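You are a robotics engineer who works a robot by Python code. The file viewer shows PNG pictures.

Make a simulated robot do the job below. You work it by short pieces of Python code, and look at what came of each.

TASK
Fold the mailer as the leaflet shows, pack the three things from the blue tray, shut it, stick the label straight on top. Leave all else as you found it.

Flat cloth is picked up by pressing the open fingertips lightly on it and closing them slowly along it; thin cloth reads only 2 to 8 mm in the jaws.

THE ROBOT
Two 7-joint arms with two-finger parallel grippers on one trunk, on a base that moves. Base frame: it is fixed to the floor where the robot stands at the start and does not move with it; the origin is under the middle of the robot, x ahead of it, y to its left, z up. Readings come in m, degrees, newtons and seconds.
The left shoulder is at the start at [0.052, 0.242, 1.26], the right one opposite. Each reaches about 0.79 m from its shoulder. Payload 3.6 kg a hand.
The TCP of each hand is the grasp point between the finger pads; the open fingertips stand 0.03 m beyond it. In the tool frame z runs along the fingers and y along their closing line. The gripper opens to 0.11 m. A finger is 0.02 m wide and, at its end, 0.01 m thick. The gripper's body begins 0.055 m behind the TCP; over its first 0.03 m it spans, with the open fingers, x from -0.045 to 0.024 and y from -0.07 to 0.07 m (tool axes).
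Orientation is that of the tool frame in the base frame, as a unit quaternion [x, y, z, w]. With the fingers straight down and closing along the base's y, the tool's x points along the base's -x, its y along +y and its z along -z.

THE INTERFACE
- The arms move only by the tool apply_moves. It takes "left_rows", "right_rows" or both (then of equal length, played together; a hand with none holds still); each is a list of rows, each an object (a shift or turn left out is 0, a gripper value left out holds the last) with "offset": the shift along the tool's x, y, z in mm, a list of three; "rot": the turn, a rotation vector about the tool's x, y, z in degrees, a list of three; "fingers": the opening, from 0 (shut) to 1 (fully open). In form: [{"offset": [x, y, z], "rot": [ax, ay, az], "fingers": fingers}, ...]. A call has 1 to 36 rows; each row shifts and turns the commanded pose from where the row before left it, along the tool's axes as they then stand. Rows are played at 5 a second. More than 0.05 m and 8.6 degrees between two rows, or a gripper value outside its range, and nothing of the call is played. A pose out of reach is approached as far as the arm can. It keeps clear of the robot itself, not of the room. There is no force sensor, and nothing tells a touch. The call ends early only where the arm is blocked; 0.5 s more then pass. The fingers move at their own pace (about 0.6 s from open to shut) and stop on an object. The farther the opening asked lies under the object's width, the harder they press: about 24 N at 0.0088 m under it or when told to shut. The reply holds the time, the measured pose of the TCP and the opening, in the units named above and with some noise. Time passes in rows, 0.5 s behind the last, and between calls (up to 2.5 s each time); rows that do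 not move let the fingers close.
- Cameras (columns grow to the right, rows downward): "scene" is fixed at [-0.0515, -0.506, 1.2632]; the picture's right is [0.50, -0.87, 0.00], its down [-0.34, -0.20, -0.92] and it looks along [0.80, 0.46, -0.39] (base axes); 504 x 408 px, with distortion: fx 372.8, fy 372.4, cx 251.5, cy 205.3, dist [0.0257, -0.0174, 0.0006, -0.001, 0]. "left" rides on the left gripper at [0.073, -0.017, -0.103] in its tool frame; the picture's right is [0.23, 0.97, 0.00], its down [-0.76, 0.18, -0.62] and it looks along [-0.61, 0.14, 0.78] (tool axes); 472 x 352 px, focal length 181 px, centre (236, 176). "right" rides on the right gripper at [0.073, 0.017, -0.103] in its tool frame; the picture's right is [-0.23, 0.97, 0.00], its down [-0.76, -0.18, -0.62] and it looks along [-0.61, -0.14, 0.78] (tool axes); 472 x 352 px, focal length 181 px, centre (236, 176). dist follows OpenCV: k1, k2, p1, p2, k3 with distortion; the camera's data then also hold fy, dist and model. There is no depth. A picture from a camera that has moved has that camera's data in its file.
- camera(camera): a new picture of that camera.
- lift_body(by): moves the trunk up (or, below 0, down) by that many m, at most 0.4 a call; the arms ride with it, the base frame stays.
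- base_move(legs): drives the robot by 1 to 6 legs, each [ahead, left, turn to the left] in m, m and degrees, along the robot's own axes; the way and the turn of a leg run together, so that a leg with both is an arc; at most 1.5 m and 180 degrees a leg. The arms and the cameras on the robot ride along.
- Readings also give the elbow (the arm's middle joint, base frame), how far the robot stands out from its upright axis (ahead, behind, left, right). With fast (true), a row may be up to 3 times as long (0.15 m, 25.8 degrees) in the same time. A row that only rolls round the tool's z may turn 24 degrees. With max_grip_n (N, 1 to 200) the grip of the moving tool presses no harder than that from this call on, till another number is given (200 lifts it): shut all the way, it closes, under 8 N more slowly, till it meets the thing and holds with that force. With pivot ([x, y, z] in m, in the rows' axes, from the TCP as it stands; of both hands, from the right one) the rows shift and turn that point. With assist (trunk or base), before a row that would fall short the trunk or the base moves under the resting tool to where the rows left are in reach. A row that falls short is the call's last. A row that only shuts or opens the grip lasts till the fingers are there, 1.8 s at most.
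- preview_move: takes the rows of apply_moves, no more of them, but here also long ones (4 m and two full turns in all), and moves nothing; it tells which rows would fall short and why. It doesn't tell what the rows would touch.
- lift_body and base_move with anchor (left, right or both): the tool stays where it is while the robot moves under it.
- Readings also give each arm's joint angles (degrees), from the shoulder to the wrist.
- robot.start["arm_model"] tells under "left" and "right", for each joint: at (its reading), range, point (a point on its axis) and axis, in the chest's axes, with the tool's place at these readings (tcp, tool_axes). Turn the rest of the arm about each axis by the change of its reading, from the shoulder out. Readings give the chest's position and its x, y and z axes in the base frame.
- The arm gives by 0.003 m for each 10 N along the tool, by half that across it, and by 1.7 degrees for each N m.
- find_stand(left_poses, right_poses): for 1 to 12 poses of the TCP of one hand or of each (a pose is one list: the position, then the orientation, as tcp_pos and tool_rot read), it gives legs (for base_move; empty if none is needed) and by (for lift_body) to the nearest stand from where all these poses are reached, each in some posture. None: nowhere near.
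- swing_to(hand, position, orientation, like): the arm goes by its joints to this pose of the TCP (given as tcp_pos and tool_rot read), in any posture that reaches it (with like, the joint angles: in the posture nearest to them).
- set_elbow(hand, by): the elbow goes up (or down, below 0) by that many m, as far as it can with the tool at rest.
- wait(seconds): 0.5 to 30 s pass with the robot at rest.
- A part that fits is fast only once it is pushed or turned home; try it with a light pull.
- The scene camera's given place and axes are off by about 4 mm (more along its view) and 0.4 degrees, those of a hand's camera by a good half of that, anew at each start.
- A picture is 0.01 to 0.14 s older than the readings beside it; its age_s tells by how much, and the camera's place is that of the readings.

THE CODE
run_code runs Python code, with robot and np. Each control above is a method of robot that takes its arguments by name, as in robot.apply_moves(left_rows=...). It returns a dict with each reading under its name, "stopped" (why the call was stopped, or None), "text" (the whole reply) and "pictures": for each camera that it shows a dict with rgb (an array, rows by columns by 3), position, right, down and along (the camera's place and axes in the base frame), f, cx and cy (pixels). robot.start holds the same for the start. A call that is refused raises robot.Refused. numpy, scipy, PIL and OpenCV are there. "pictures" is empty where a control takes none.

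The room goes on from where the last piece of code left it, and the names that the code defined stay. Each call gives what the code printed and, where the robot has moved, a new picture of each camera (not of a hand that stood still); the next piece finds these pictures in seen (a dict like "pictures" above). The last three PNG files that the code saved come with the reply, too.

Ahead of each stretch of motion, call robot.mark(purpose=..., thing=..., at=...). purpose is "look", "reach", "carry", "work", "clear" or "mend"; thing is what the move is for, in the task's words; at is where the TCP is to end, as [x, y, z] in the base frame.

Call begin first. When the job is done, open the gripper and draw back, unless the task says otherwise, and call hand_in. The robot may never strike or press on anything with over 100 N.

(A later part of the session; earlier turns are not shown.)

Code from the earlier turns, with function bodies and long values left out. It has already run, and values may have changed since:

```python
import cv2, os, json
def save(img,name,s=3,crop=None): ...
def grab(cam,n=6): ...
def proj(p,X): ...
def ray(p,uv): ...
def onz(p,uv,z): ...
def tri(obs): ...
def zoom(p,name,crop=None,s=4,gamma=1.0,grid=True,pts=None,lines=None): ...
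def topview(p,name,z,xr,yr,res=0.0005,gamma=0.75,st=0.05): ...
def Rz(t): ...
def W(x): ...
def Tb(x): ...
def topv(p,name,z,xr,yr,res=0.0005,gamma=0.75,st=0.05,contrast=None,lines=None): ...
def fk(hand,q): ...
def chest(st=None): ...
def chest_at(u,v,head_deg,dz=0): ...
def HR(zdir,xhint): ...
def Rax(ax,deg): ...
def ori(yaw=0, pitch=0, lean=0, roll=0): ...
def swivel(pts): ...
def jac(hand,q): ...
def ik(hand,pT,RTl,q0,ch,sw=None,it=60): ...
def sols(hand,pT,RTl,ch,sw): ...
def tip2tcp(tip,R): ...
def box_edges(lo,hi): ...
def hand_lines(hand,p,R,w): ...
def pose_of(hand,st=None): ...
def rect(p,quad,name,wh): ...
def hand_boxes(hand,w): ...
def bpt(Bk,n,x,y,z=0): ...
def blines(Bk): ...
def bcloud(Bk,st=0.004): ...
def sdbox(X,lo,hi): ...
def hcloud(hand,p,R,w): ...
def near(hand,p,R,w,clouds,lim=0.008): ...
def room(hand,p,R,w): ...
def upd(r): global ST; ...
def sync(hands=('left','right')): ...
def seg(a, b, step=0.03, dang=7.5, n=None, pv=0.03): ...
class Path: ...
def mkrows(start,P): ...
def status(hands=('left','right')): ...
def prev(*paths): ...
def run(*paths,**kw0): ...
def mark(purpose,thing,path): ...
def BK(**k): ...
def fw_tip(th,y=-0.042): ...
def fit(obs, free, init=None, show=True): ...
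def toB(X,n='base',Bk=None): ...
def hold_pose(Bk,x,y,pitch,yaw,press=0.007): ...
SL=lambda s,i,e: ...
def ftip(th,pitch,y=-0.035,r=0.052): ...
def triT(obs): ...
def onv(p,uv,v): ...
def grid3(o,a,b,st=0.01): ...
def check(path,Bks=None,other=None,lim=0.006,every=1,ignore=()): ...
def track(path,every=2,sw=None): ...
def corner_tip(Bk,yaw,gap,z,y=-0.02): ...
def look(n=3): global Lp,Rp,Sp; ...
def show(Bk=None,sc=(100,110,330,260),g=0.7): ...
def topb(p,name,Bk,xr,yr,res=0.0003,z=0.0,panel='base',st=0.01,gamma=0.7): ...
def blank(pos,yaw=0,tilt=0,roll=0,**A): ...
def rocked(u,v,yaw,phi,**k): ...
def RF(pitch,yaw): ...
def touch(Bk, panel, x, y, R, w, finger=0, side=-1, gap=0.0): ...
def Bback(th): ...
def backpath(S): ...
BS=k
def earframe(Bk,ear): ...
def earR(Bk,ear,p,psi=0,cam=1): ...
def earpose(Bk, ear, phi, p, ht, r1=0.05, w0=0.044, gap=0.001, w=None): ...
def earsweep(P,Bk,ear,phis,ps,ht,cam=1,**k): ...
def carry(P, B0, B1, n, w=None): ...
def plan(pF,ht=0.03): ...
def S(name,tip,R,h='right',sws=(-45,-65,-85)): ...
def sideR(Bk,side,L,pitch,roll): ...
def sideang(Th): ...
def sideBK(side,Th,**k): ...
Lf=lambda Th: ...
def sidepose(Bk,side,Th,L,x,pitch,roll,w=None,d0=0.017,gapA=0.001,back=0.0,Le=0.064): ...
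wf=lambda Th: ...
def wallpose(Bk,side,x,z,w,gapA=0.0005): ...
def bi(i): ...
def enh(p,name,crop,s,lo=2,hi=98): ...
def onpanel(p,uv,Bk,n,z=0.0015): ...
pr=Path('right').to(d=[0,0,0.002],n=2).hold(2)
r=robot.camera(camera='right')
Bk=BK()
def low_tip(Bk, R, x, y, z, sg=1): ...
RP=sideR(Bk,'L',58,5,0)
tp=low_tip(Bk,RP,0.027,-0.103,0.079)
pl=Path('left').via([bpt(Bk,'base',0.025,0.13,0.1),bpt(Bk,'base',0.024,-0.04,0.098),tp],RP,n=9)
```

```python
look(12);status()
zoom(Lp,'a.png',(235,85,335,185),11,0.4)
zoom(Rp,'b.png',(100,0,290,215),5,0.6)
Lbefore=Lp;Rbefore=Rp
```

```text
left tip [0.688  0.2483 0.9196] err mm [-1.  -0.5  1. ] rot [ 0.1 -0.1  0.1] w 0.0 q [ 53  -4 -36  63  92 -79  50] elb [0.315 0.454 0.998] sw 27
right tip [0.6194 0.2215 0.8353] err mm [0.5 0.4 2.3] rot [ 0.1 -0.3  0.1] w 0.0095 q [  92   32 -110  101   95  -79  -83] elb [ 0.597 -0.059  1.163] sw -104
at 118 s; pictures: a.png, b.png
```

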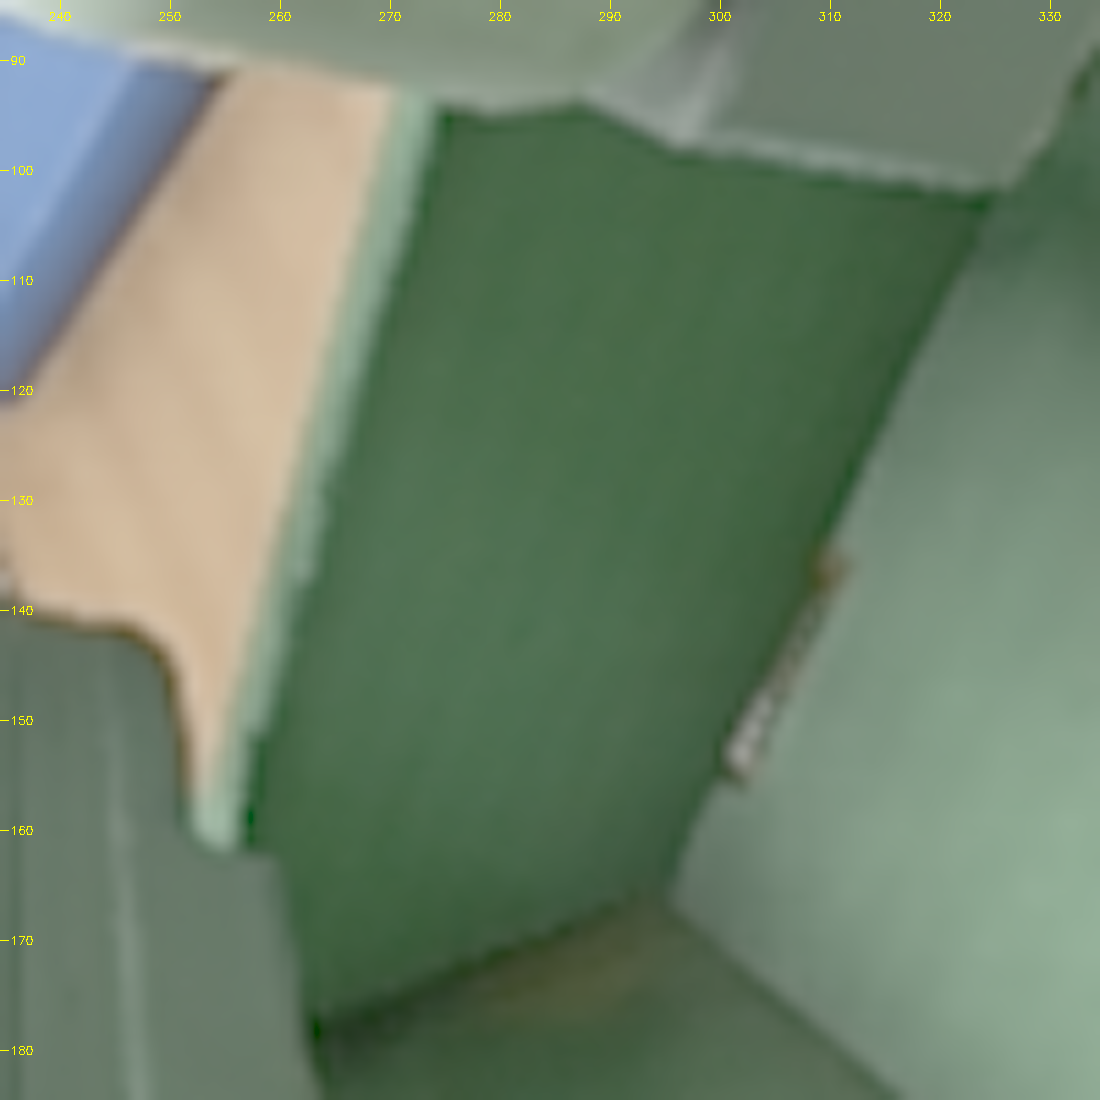

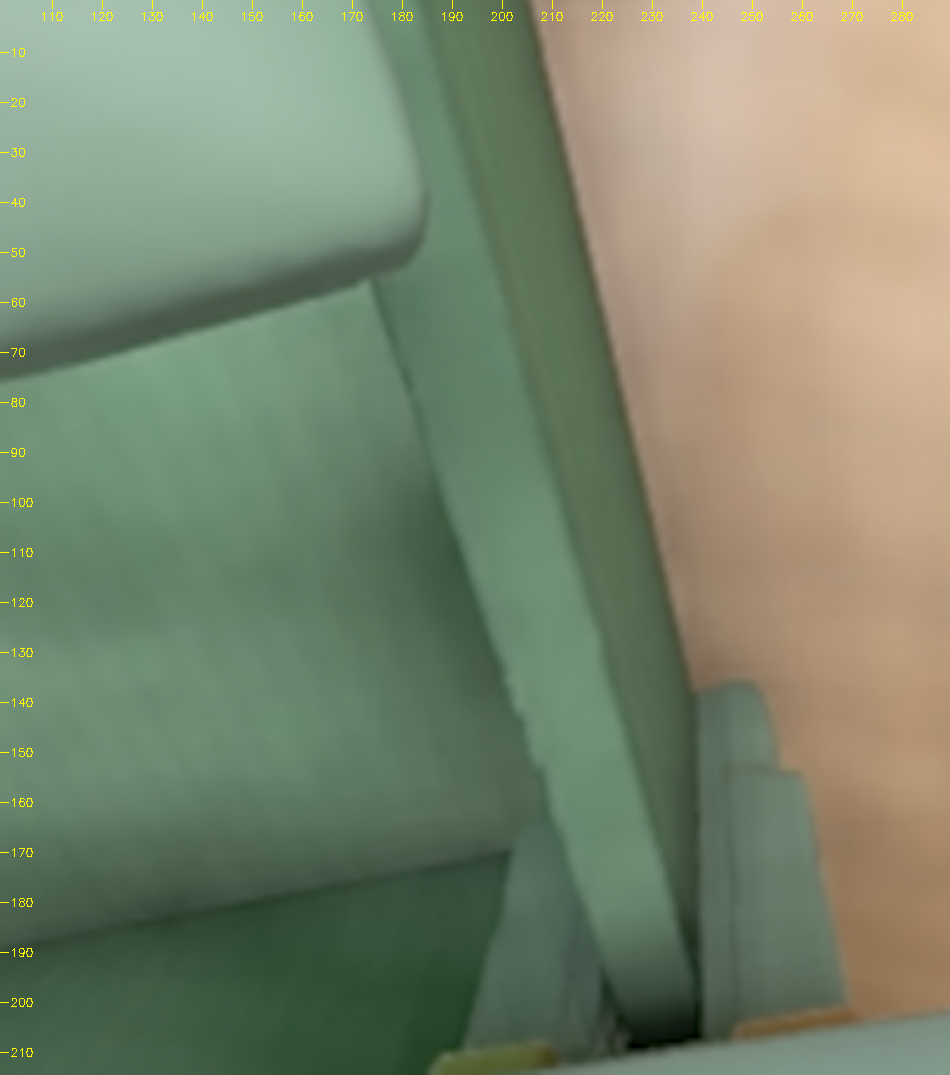

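```python
pl=Path('left').to(d=Bk['base'][0]@[0,0.0005,-0.009],n=2).to(d=[0,0,-0.0085],n=3).hold(1)
mark('work','tabs of the right side wall',pl);run(pl);status(['right'])
look(12)
zoom(Lp,'a.png',(215,85,315,185),11,0.4)
zoom(Rp,'b.png',(100,0,290,215),5,0.6)
```

```text
left tip [0.6872 0.2505 0.9092] err mm [-1.6  1.3  8. ] rot [-0.4 -0.4  0.1] w 0.0 q [ 53  -4 -36  61  92 -78  47] elb [0.313 0.448 0.998] sw 26
right tip [0.6193 0.2215 0.8353] err mm [0.4 0.4 2.3] rot [ 0.1 -0.3  0. ] w 0.0096 q [  92   32 -110  101   95  -79  -83] elb [ 0.597 -0.059  1.163] sw -104
at 119 s; pictures: scene, left, a.png, b.png
```

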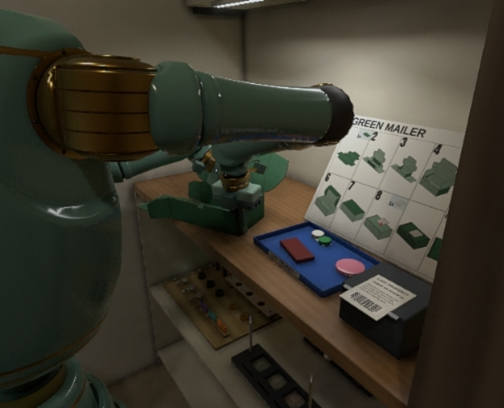

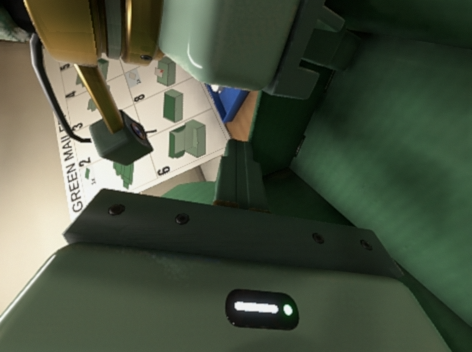

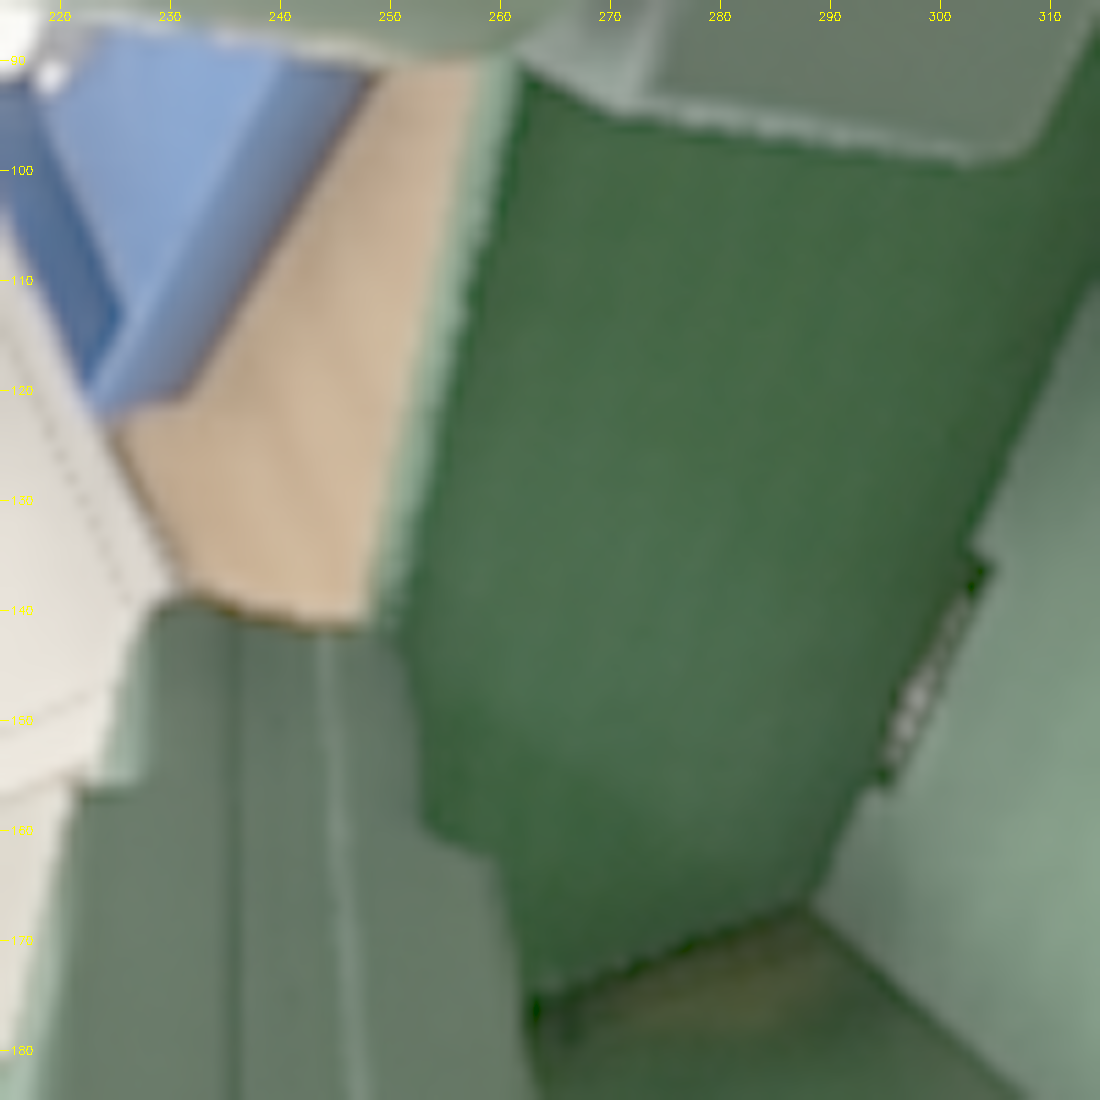

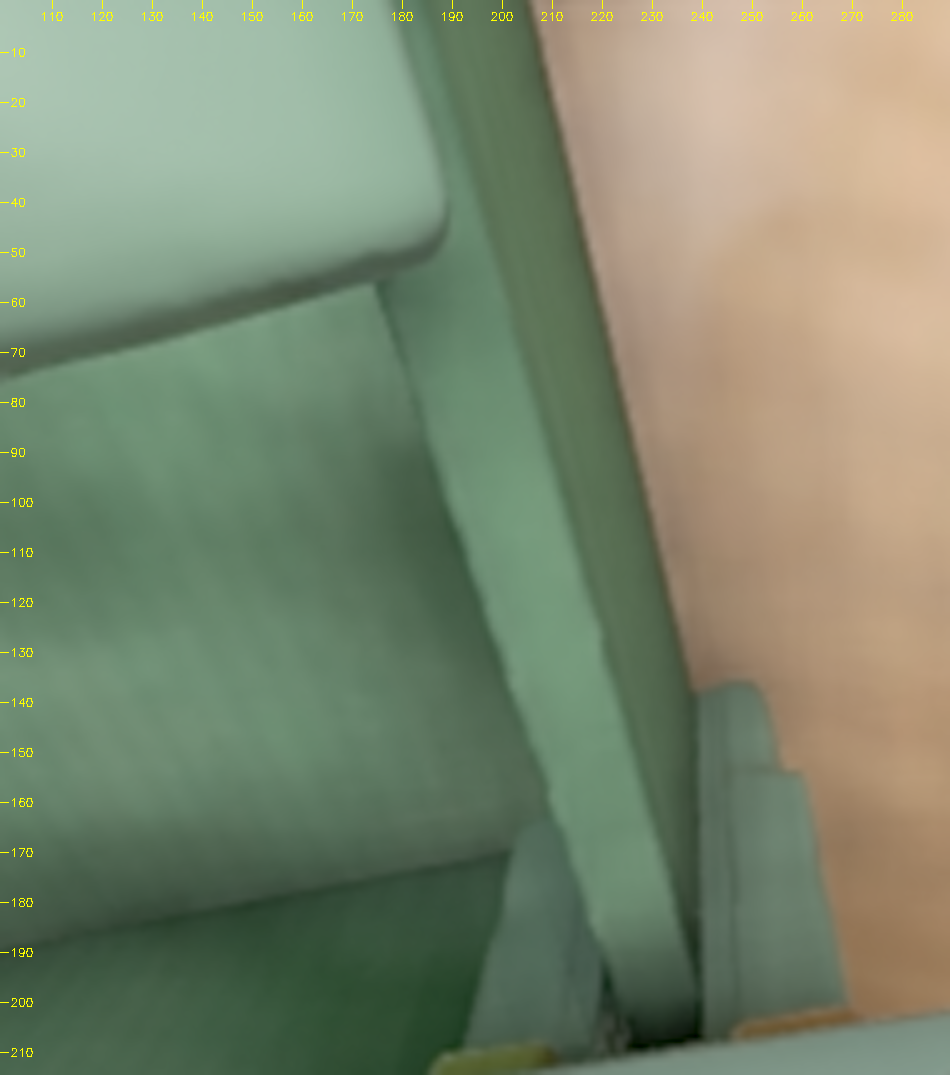

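```python
def prof(p,row,c0,c1):
    g=p['f32'][row-1:row+2,c0:c1].mean(0);return g.round().astype(int)
np.set_printoptions(linewidth=200)
for P_,row,c0,c1 in [(Lp,110,249,262),(Lp,130,245,258),(Lbefore,110,262,275)]:
    g=prof(P_,row,c0,c1);print(row,list(range(c0,c1)));print(g.T)
for th2 in (90,80,70,60):
    B_=BK(PR=th2,IR=180-th2)
    for P_,nm in ((Lp,'L'),(Rp,'R')):
        out=[]
        for pt in [('PR',-0.0015,-0.0015),('PR',0.0083,-0.0015),('IR',0.064,-0.0015),('IR',0.067,-0.0015)]:
            Q=np.array([bpt(B_,pt[0],pt[1],y,pt[2]) for y in np.linspace(-0.06,0.06,30)]);uv=proj(P_,W(Q));o=np.argsort(uv[:,1]);out.append(round(float(np.interp(120 if nm=='L' else 100,uv[o,1],uv[o,0])),1))
        print(th2,nm,out,end=' | ')
    print()
Q=np.array([bpt(BK(),'base',x,-0.1002,0.0015) for x in np.linspace(-0.06,0.06,30)]);uv=proj(Lp,W(Q));print(np.interp(120,uv[:,1],uv[:,0]))
print(prof(Lp,120,304,317).T);print(prof(Lp,148,291,304).T)
```

```text
110 [249, 250, 251, 252, 253, 254, 255, 256, 257, 258, 259, 260, 261]
[[143 144 145 143 131 103  79  52  24   8   7   9   9]
 [108 108 108 111 113 107  99  77  45  24  22  23  23]
 [ 73  73  74  77  80  75  71  53  27   9   8   9   9]]
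130 [245, 246, 247, 248, 249, 250, 251, 252, 253, 254, 255, 256, 257]
[[152 155 155 149 125  90  65  44  21   9  10  11  12]
 [112 116 117 119 113  99  88  69  43  27  26  27  29]
 [ 75  78  79  83  79  69  62  47  24  11  11  12  13]]
110 [262, 263, 264, 265, 266, 267, 268, 269, 270, 271, 272, 273, 274]
[[157 159 158 145 103  74  62  44  24  10   9  11  11]
 [119 122 125 126 105  94  90  70  45  27  25  25  27]
 [ 80  83  88  90  73  65  64  48  26  11   9  10  11]]
90 L [249.1, 257.5, 310.6, 312.5] | 90 R [218.0, 193.3, 218.3, 218.9] | 
80 L [249.2, 255.7, 309.7, 311.7] | 80 R [218.7, 193.3, 218.2, 218.8] | 
70 L [249.3, 253.7, 308.7, 310.6] | 70 R [219.3, 194.0, 218.3, 219.0] | 
60 L [249.6, 251.7, 307.5, 309.4] | 60 R [219.7, 195.3, 218.8, 219.4] | 
311.1147161901178
[[ 6  7  6  5  4  7 16 20 19 19 20 22 22]
 [19 19 18 16 15 19 28 33 34 34 35 37 38]
 [ 6  7  6  5  4  8 17 22 22 22 23 24 24]]
[[ 9  8  8  8  7  8 29 50 33 34 41 41 41]
 [22 21 20 20 18 16 34 55 40 46 57 60 60]
 [ 9  9  8  8  7  7 26 47 31 34 43 44 44]]
at 119 s; pictures: none, as the robot has not moved
```

```python
pr=Path('right').to(d=[0,0,0.002],w=0.0135,n=1).hold(3)
mark('work','tabs of the right side wall',pr);run(pr,max_grip_n=200);status(['left'])
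look(12)
zoom(Lp,'a.png',(215,85,315,185),11,0.4)
zoom(Rp,'b.png',(100,0,290,215),5,0.6)
print(prof(Lp,120,244,260).T)
```

```text
right tip [0.6189 0.2204 0.8365] err mm [-0.  -0.7  1.5] rot [ 0.1 -0.3  0.1] w 0.0135 q [  92   32 -110  101   95  -79  -83] elb [ 0.597 -0.059  1.163] sw -104
left tip [0.6872 0.2503 0.9089] err mm [-1.6  1.   7.7] rot [-0.4 -0.4  0.1] w 0.0 q [ 53  -4 -36  61  92 -78  47] elb [0.313 0.448 0.998] sw 26
[[152 150 148 147 149 151 146 118  85  64  46  23   9  10  11  12]
 [114 113 111 110 112 117 121 112  99  90  72  44  26  26  27  28]
 [ 78  76  74  74  75  80  86  79  69  63  50  26  10  10  11  12]]
at 121 s; pictures: scene, right, a.png, b.png
```

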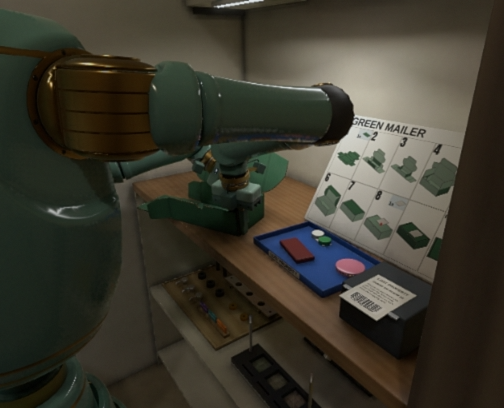

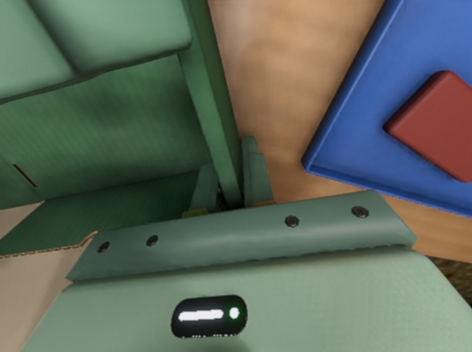

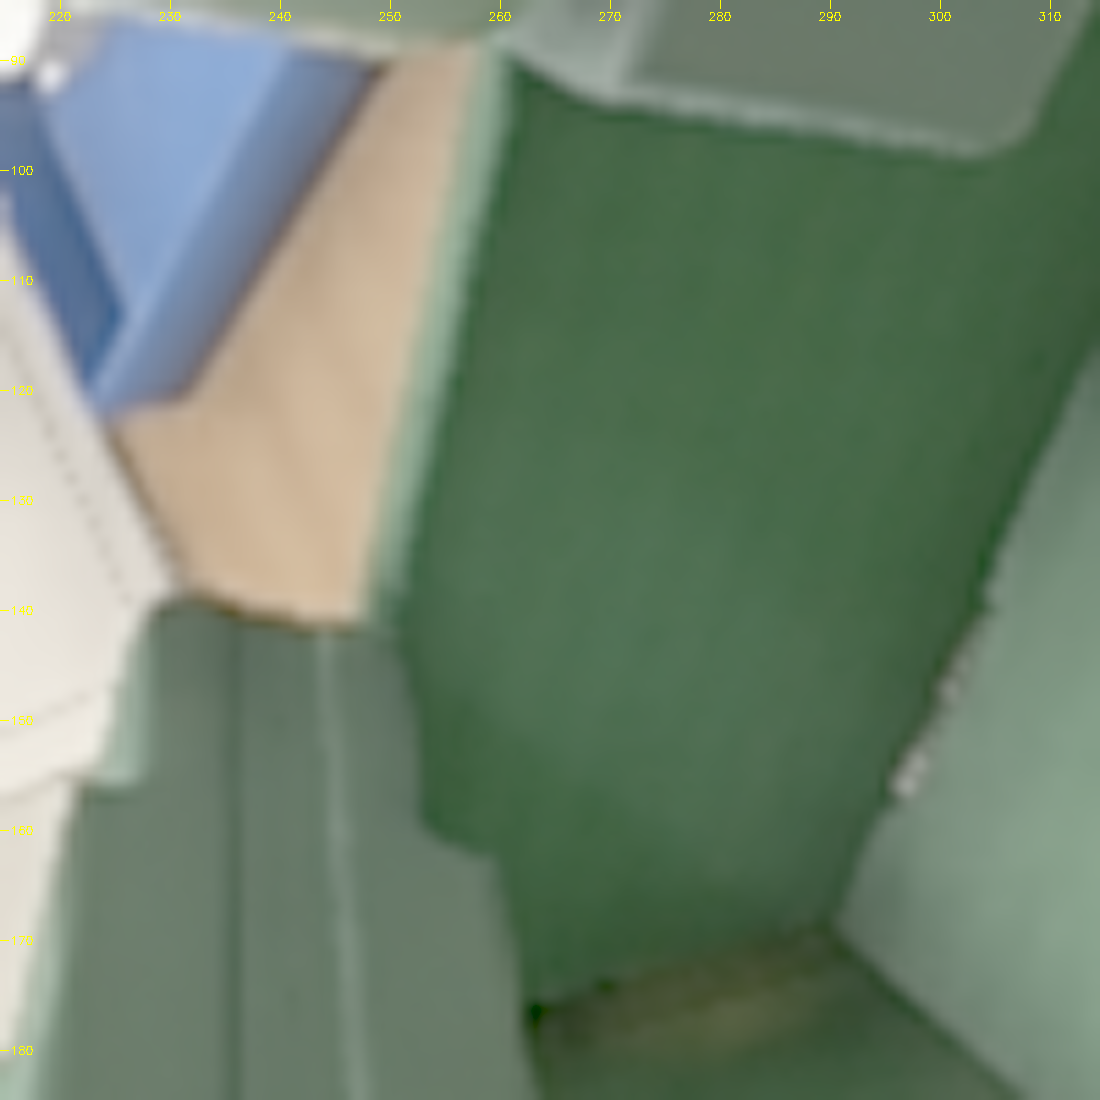

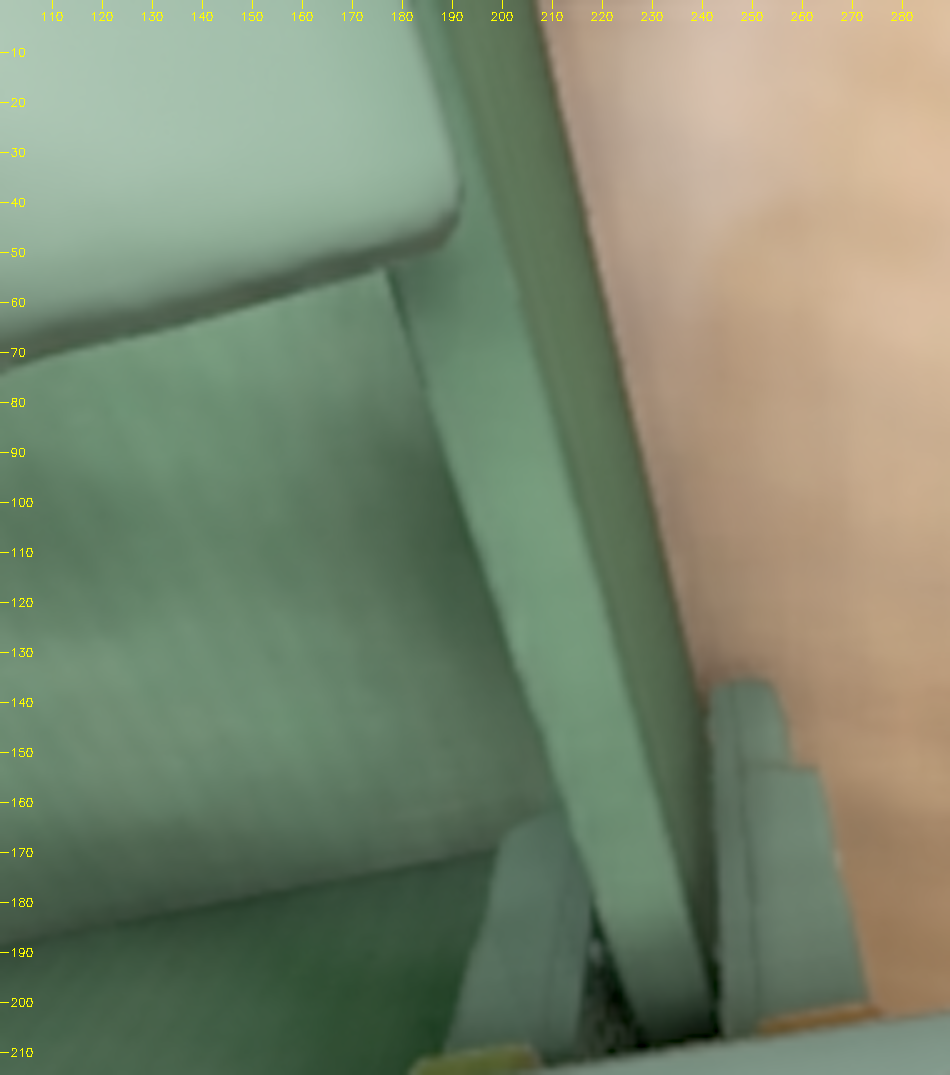

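```python
Lbefore=Lp
pr=Path('right').to(d=Bk['base'][0]@[0,0.001,0.0],w=0.019,n=1).hold(2)
mark('work','tabs of the right side wall',pr);run(pr);status(['left'])
look(12)
zoom(Lp,'a.png',(245,20,375,185),7,0.4);zoom(Lbefore,'c.png',(245,20,375,185),7,0.4)
zoom(Rp,'b.png',(100,0,290,215),5,0.6)
print(prof(Lp,120,306,322).T,prof(Lbefore,120,306,322).T)
```

```text
right tip [0.6191 0.2218 0.8365] err mm [ 0.6 -0.2  1.5] rot [ 0.1 -0.3  0.1] w 0.0186 q [  92   32 -109  101   95  -79  -83] elb [ 0.597 -0.059  1.163] sw -104
left tip [0.6872 0.2502 0.9088] err mm [-1.5  1.   7.6] rot [-0.4 -0.4  0.1] w 0.0 q [ 53  -4 -36  61  92 -78  47] elb [0.313 0.448 0.998] sw 26
[[ 9  9  9  9  8  8  8  7  8 14 20 21 19 20 21 22]
 [24 24 24 23 21 21 20 19 20 27 34 36 34 36 37 38]
 [10  9  9  9  8  8  8  7  8 15 22 23 22 23 23 24]] [[ 8  7  7  7  6  6 12 21 20 18 19 20 22 23 23 23]
 [21 21 19 19 18 18 25 34 33 32 33 35 37 39 39 38]
 [ 8  8  7  7  6  6 14 23 22 20 21 23 24 25 25 25]]
at 122 s; pictures: scene, right, a.png, c.png, b.png
```

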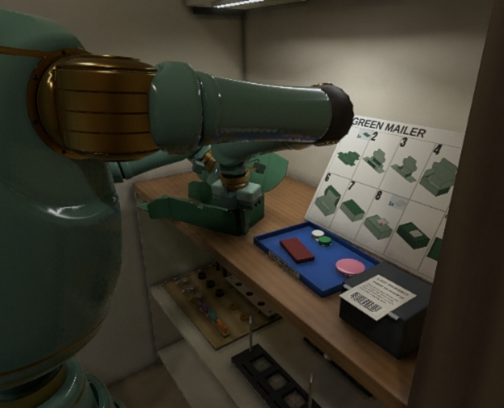

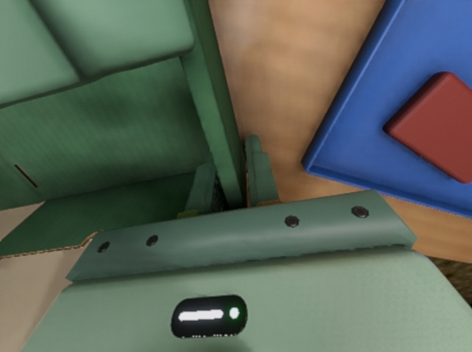

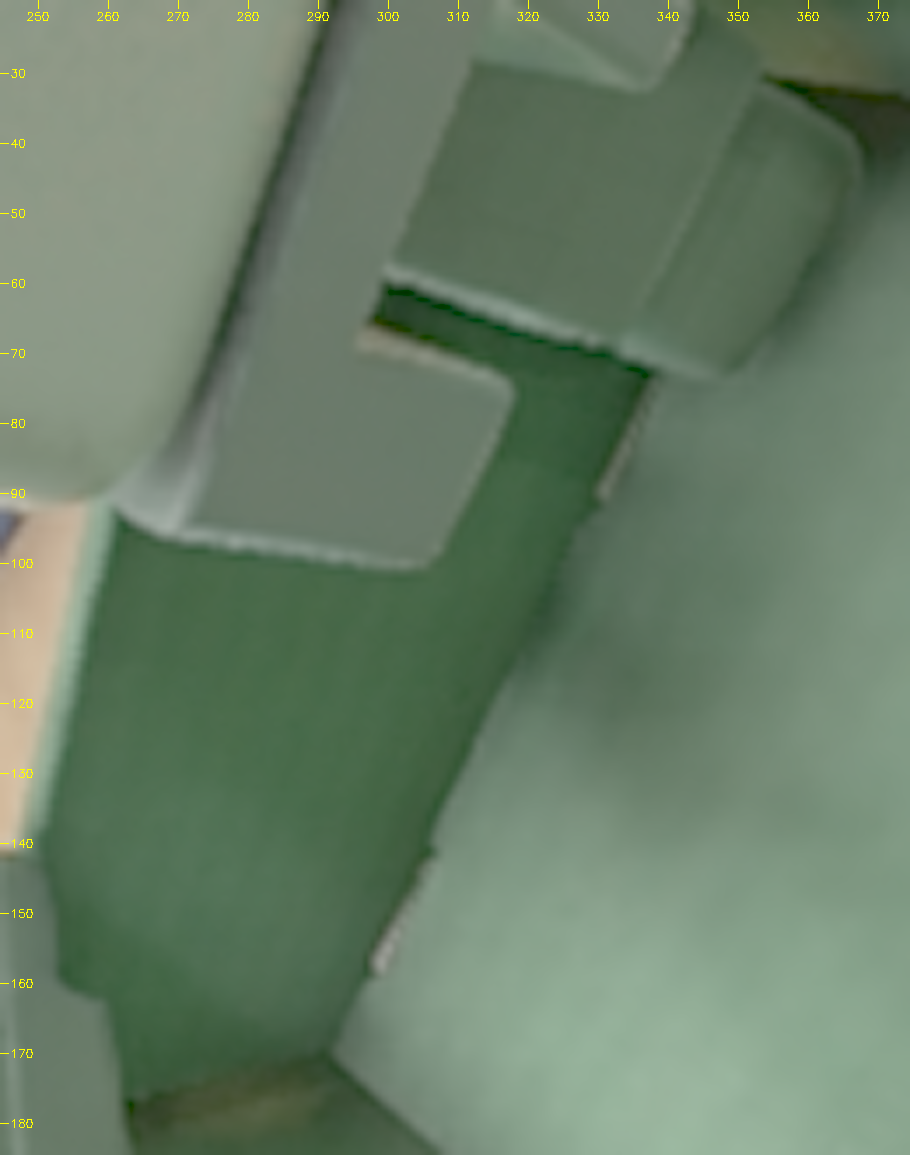

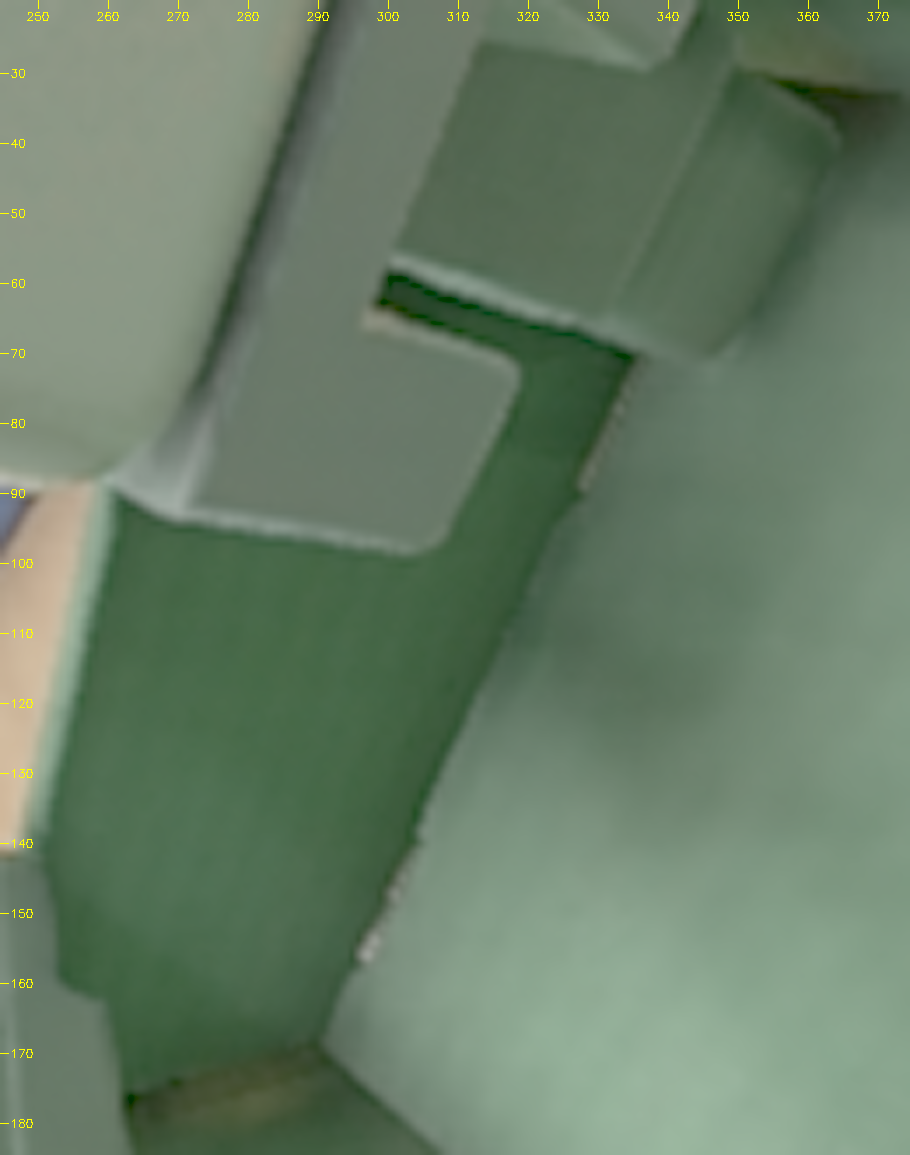

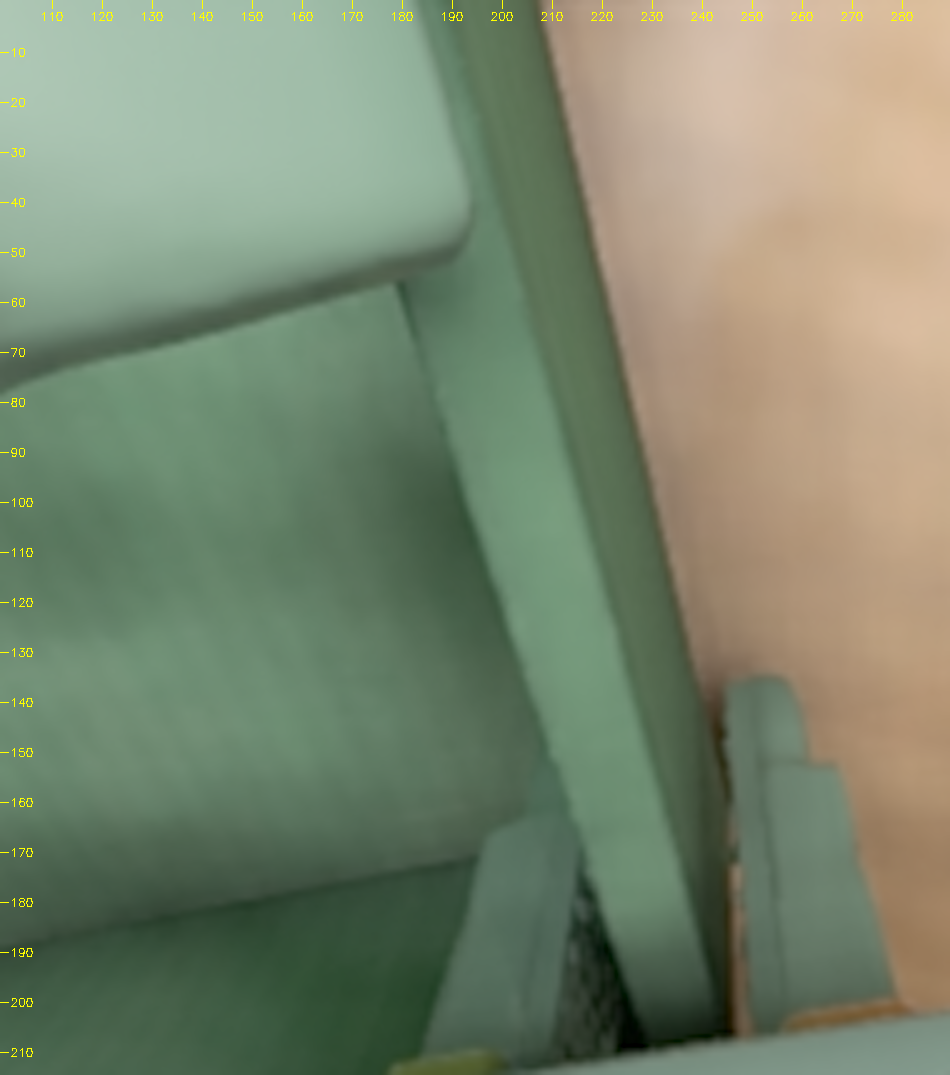

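```python
from matplotlib.path import Path as MP
```

```text
Traceback (most recent call last):
  File "code94", line 1, in <module>
    from matplotlib.path import Path as MP
ModuleNotFoundError: No module named 'matplotlib'
at 122 s; pictures: none, as the robot has not moved
```

```python
def inpoly(P,poly):
    c=poly.astype(np.float32).reshape(-1,1,2)*1000
    return np.array([cv2.pointPolygonTest(c,(float(x*1000),float(y*1000)),False)>=0 for x,y in P])
def fing_pts(w=0):
    out=[]
    for d in np.arange(0,0.08,0.002):
        hy=w/2+(0.01 if d<0.025 else 0.016);hx=0.01;c=0.0015 if d==0 else 0
        for t in np.linspace(-1,1,9):
            k=0.0008*(abs(t)==1)+c
            out+=[(t*(hx-k),hy-k,-d),(t*(hx-k),-hy+k,-d),(hx-k,t*(hy-k),-d),(-hx+k,t*(hy-k),-d)]
    return np.array(out)
FP=fing_pts()
def eartouch(ear,phi,R,rc,zt,gap=0.0,**k):
    Bk=BK(**{ear:phi},**k);Re,pe,poly=Bk[ear];e=Re[:,0].copy();e[2]=0;e/=np.linalg.norm(e);m=-Re[:,2].copy();m[2]=0;m/=np.linalg.norm(m)
    t=pe+rc*e;t[2]=Bk['base'][1][2]+zt
    for it in range(3):
        X=(t+FP@R.T-pe)@Re;ok=inpoly(X[:,:2],poly)
        t=t+m*(X[ok,2].max()+0.0015+gap)/(-(m@Re[:,2]))
    return t
BS.update(pos=[0.621,0.3357,0.831],yaw=25.0,PR=67,IR=113)
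Bk=BK()
RE=sideR(Bk,'L',20,24,0)
pl=Path('left').to(d=[0,0,0.018],n=2)
tA=eartouch('BL',-13,RE,0.05,0.03,gap=0.005)
pl.via([bpt(Bk,'base',0.022,0.02,0.10),bpt(Bk,'base',0.04,0.17,0.10),bpt(Bk,'base',0.1,0.2,0.06),tA],RE,n=11);n0=len(pl.P)
phs=[-4,10,25,40,55,70,85,100,114,128,141,152,161,168]
for ph in phs:
    t=eartouch('BL',ph,RE,np.interp(ph,[0,45,90,135,168],[0.05,0.052,0.047,0.039,0.034]),np.interp(ph,[-13,40],[0.03,0.022]));pl.to(t,n=1);print(ph,toB(t,'base',Bk).round(4))
ang=[-13]*n0+phs
check(pl,lambda i:BK(BL=ang[i]),Path('right'),lim=0.008);track(pl,sw=45);prev(pl)
```

```text
-4 [0.0991 0.1527 0.0286]
10 [0.0864 0.1602 0.0265]
25 [0.0696 0.1639 0.0243]
40 [0.0455 0.1568 0.022 ]
55 [0.0318 0.1472 0.022 ]
70 [0.0229 0.1348 0.022 ]
85 [0.0181 0.1203 0.022 ]
100 [0.0182 0.1072 0.022 ]
114 [0.0216 0.0965 0.022 ]
128 [0.0273 0.0874 0.022 ]
141 [0.0343 0.0805 0.022 ]
152 [0.0413 0.0761 0.022 ]
161 [0.0473 0.0739 0.022 ]
168 [0.0521 0.0729 0.022 ]
left 27 {('tipp', 'BR'): (7.2, 0), ('back', 'lid'): (7.5, 0), ('tipp', 'PR'): (2.0, 0), ('tipp', 'IR'): (2.0, 0), 'table': (16, 16), 'wall': (87, 10), ('tipm', 'BL'): (0.3, 25), ('tipp', 'BL'): (1.2, 26), ('finp', 'BL'): (2.7, 13), ('finm', 'BL'): (-0.6, 13), ('body', 'WL'): (6.6, 12), ('back', 'WL'): (-3.4, 12), ('tipp', 'B'): (5.8, 26), ('tipm', 'B'): (7.7, 26)}
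left ik err 0.000 min [ 44.   2. -52.  61.  65. -94.  46.] max [ 60.  28. -37.  97. 103. -66.  70.] end [ 51.  16. -48.  86.  65. -88.  67.] elbow vmax 0.599 zmin 0.974
left 27 every row is in reach
at 122 s; pictures: scene
```

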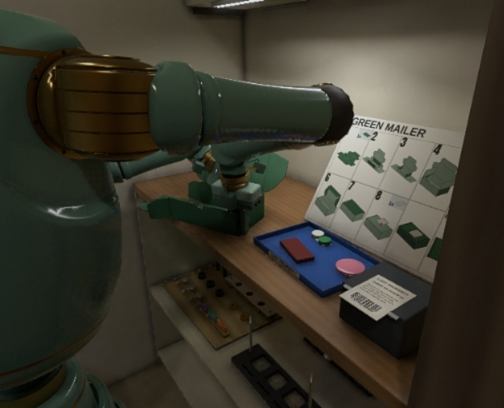

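```python
RE=sideR(Bk,'L',20,28,0)
pl=Path('left').hold(2).to(d=[0,0,0.019],n=2)
tA=eartouch('BL',-13,RE,0.05,0.03,gap=0.006)
pl.via([bpt(Bk,'base',0.022,0.02,0.10),bpt(Bk,'base',0.04,0.17,0.10),bpt(Bk,'base',0.1,0.2,0.06),tA],RE,n=11)
pr=Path('right').to([0.6189,0.2213,0.8415],n=1).hold(1).to([0.6189,0.2209,0.8415],w=0.0,n=1).hold(4).to(d=[0,0,-0.006],n=2)
check(pl,Bk,pr,lim=0.008)
mark('reach','back left ear of the mailer',pl);run(pl,pr)
look(3);show(BK(),sc=(130,100,360,270))
```

```text
left 15 {('back', 'B'): (4.2, 0), ('tipp', 'BR'): (1.7, 0), ('tipm', 'BR'): (6.4, 0), ('back', 'lid'): (4.2, 0), ('tipp', 'SR'): (3.8, 0), ('tipm', 'SR'): (4.4, 0), ('tipp', 'PR'): (-2.8, 0), ('tipm', 'PR'): (3.2, 0), ('tipp', 'IR'): (-2.8, 0), ('tipm', 'IR'): (3.3, 0), 'table': (23, 14), 'wall': (92, 12), ('tipm', 'BL'): (7.7, 13), ('finp', 'BL'): (6.5, 14), ('finm', 'BL'): (4.3, 14), ('back', 'WL'): (-1.6, 14)}
left tip [0.6625 0.5153 0.8608] err mm [-0.6  0.2 -0.2] rot [-0.1 -0.2 -0.2] w 0.0 q [ 52  18 -39  75  66 -82  49] elb [0.257 0.556 0.999] sw 40
right tip [0.6206 0.2197 0.8415] err mm [ 1.7 -1.2  6. ] rot [ 0.1 -0.3  0.1] w 0.0087 q [  93   32 -109  101   96  -80  -83] elb [ 0.599 -0.061  1.166] sw -104
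at 126 s; pictures: scene, right, left, a.png, b.png, c.png
```

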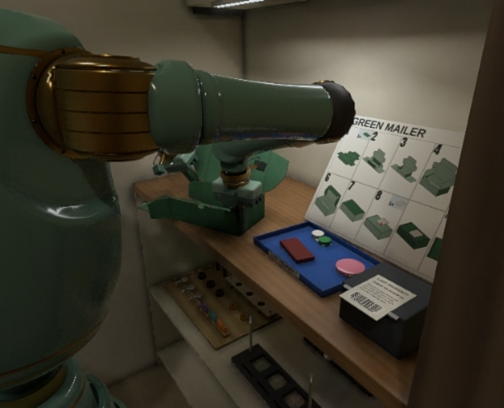

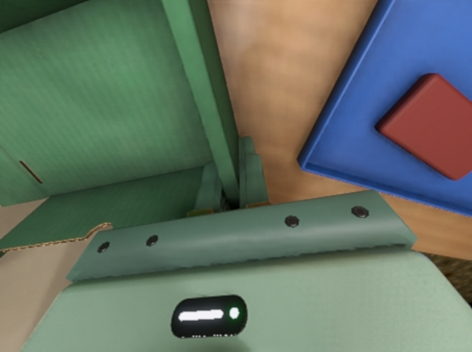

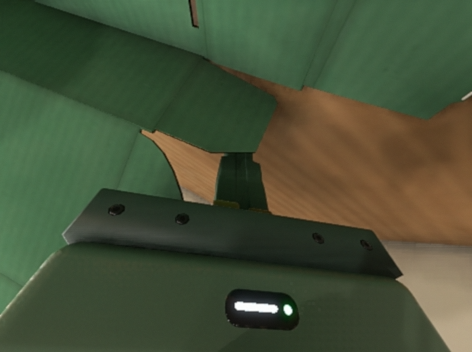

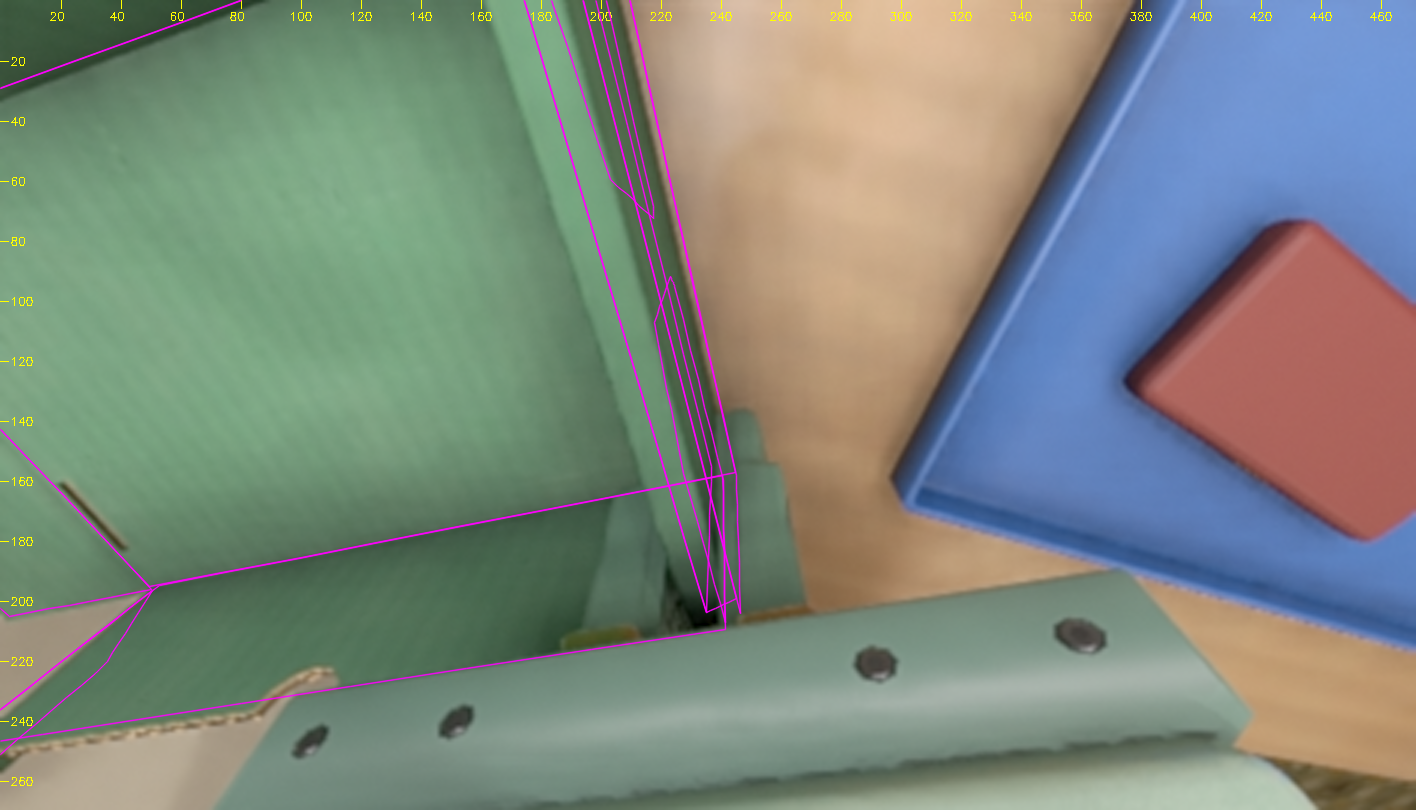

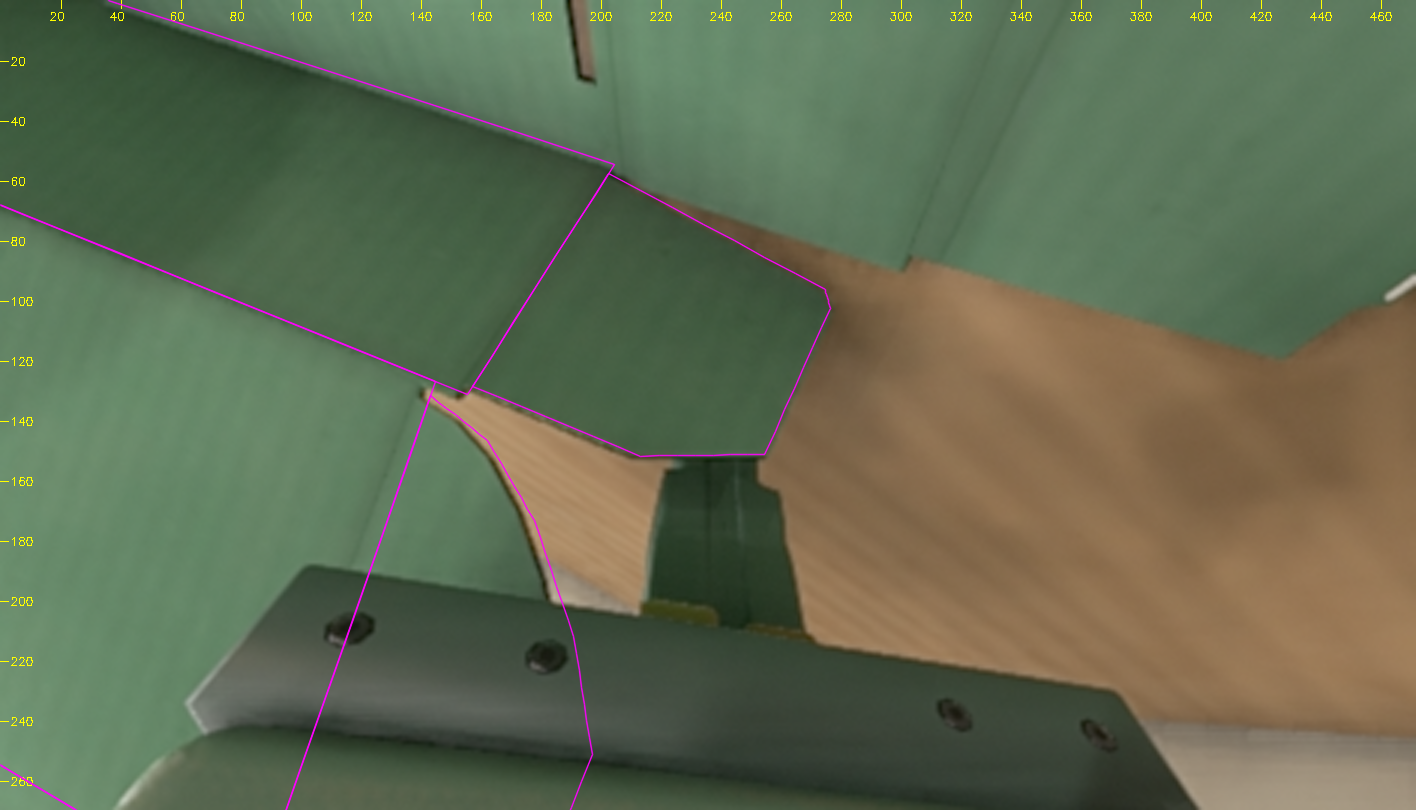

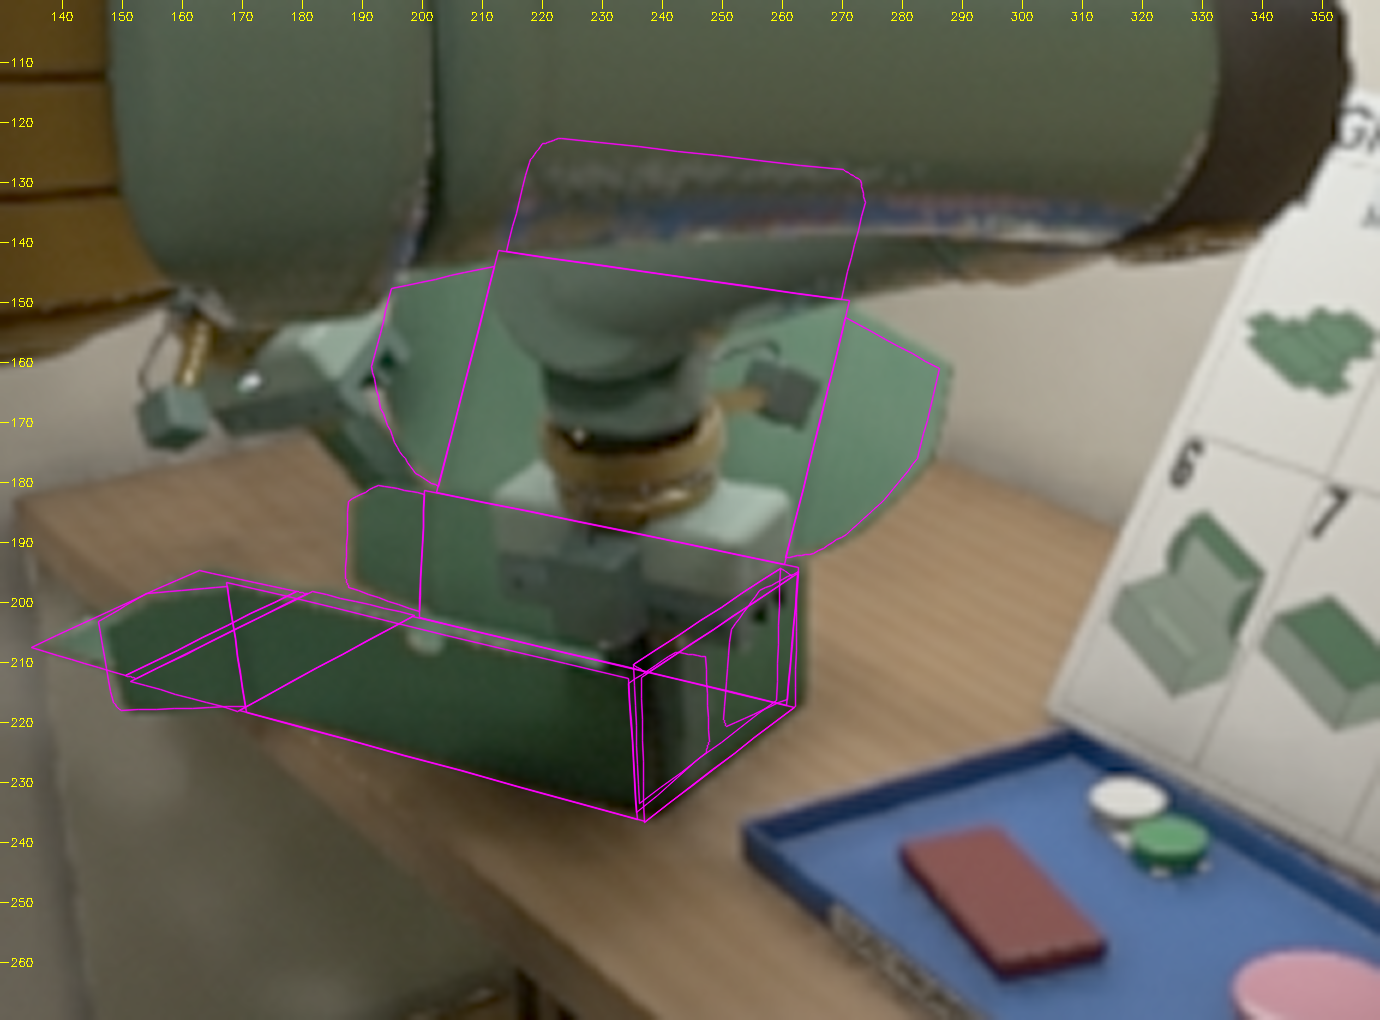

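```python
BS['pos']=list(np.array(BS['pos'])+Bk['base'][0]@[0.001,-0.001,0]);Bk=BK()
pl=Path('left')
phs=[-4,10,25,40,55,70,85,100,114,128,141,152,161,169]
for ph in phs:
    RE=sideR(Bk,'L',20,np.interp(ph,[10,90],[28,22]),0)
    t=eartouch('BL',ph,RE,np.interp(ph,[0,45,90,135,168],[0.05,0.052,0.047,0.039,0.035]),np.interp(ph,[-13,40],[0.03,0.022]));pl.to(t,RE,n=1)
pl.hold(2)
mark('work','back left ear of the mailer',pl);run(pl);status(['right'])
look(3);show(BK(BL=169),sc=(130,100,360,270))
```

```text
left tip [0.6379 0.4232 0.8541] err mm [-1.5  0.9  1.1] rot [0. 0. 0.] w 0.0 q [ 50  13 -44  84  66 -92  67] elb [0.262 0.53  0.982] sw 40
right tip [0.6207 0.2198 0.8415] err mm [ 1.8 -1.1  6. ] rot [ 0.3 -0.3 -0.2] w 0.0087 q [  93   32 -109  101   96  -80  -83] elb [ 0.6   -0.06   1.162] sw -104
at 129 s; pictures: scene, left, a.png, b.png, c.png
```

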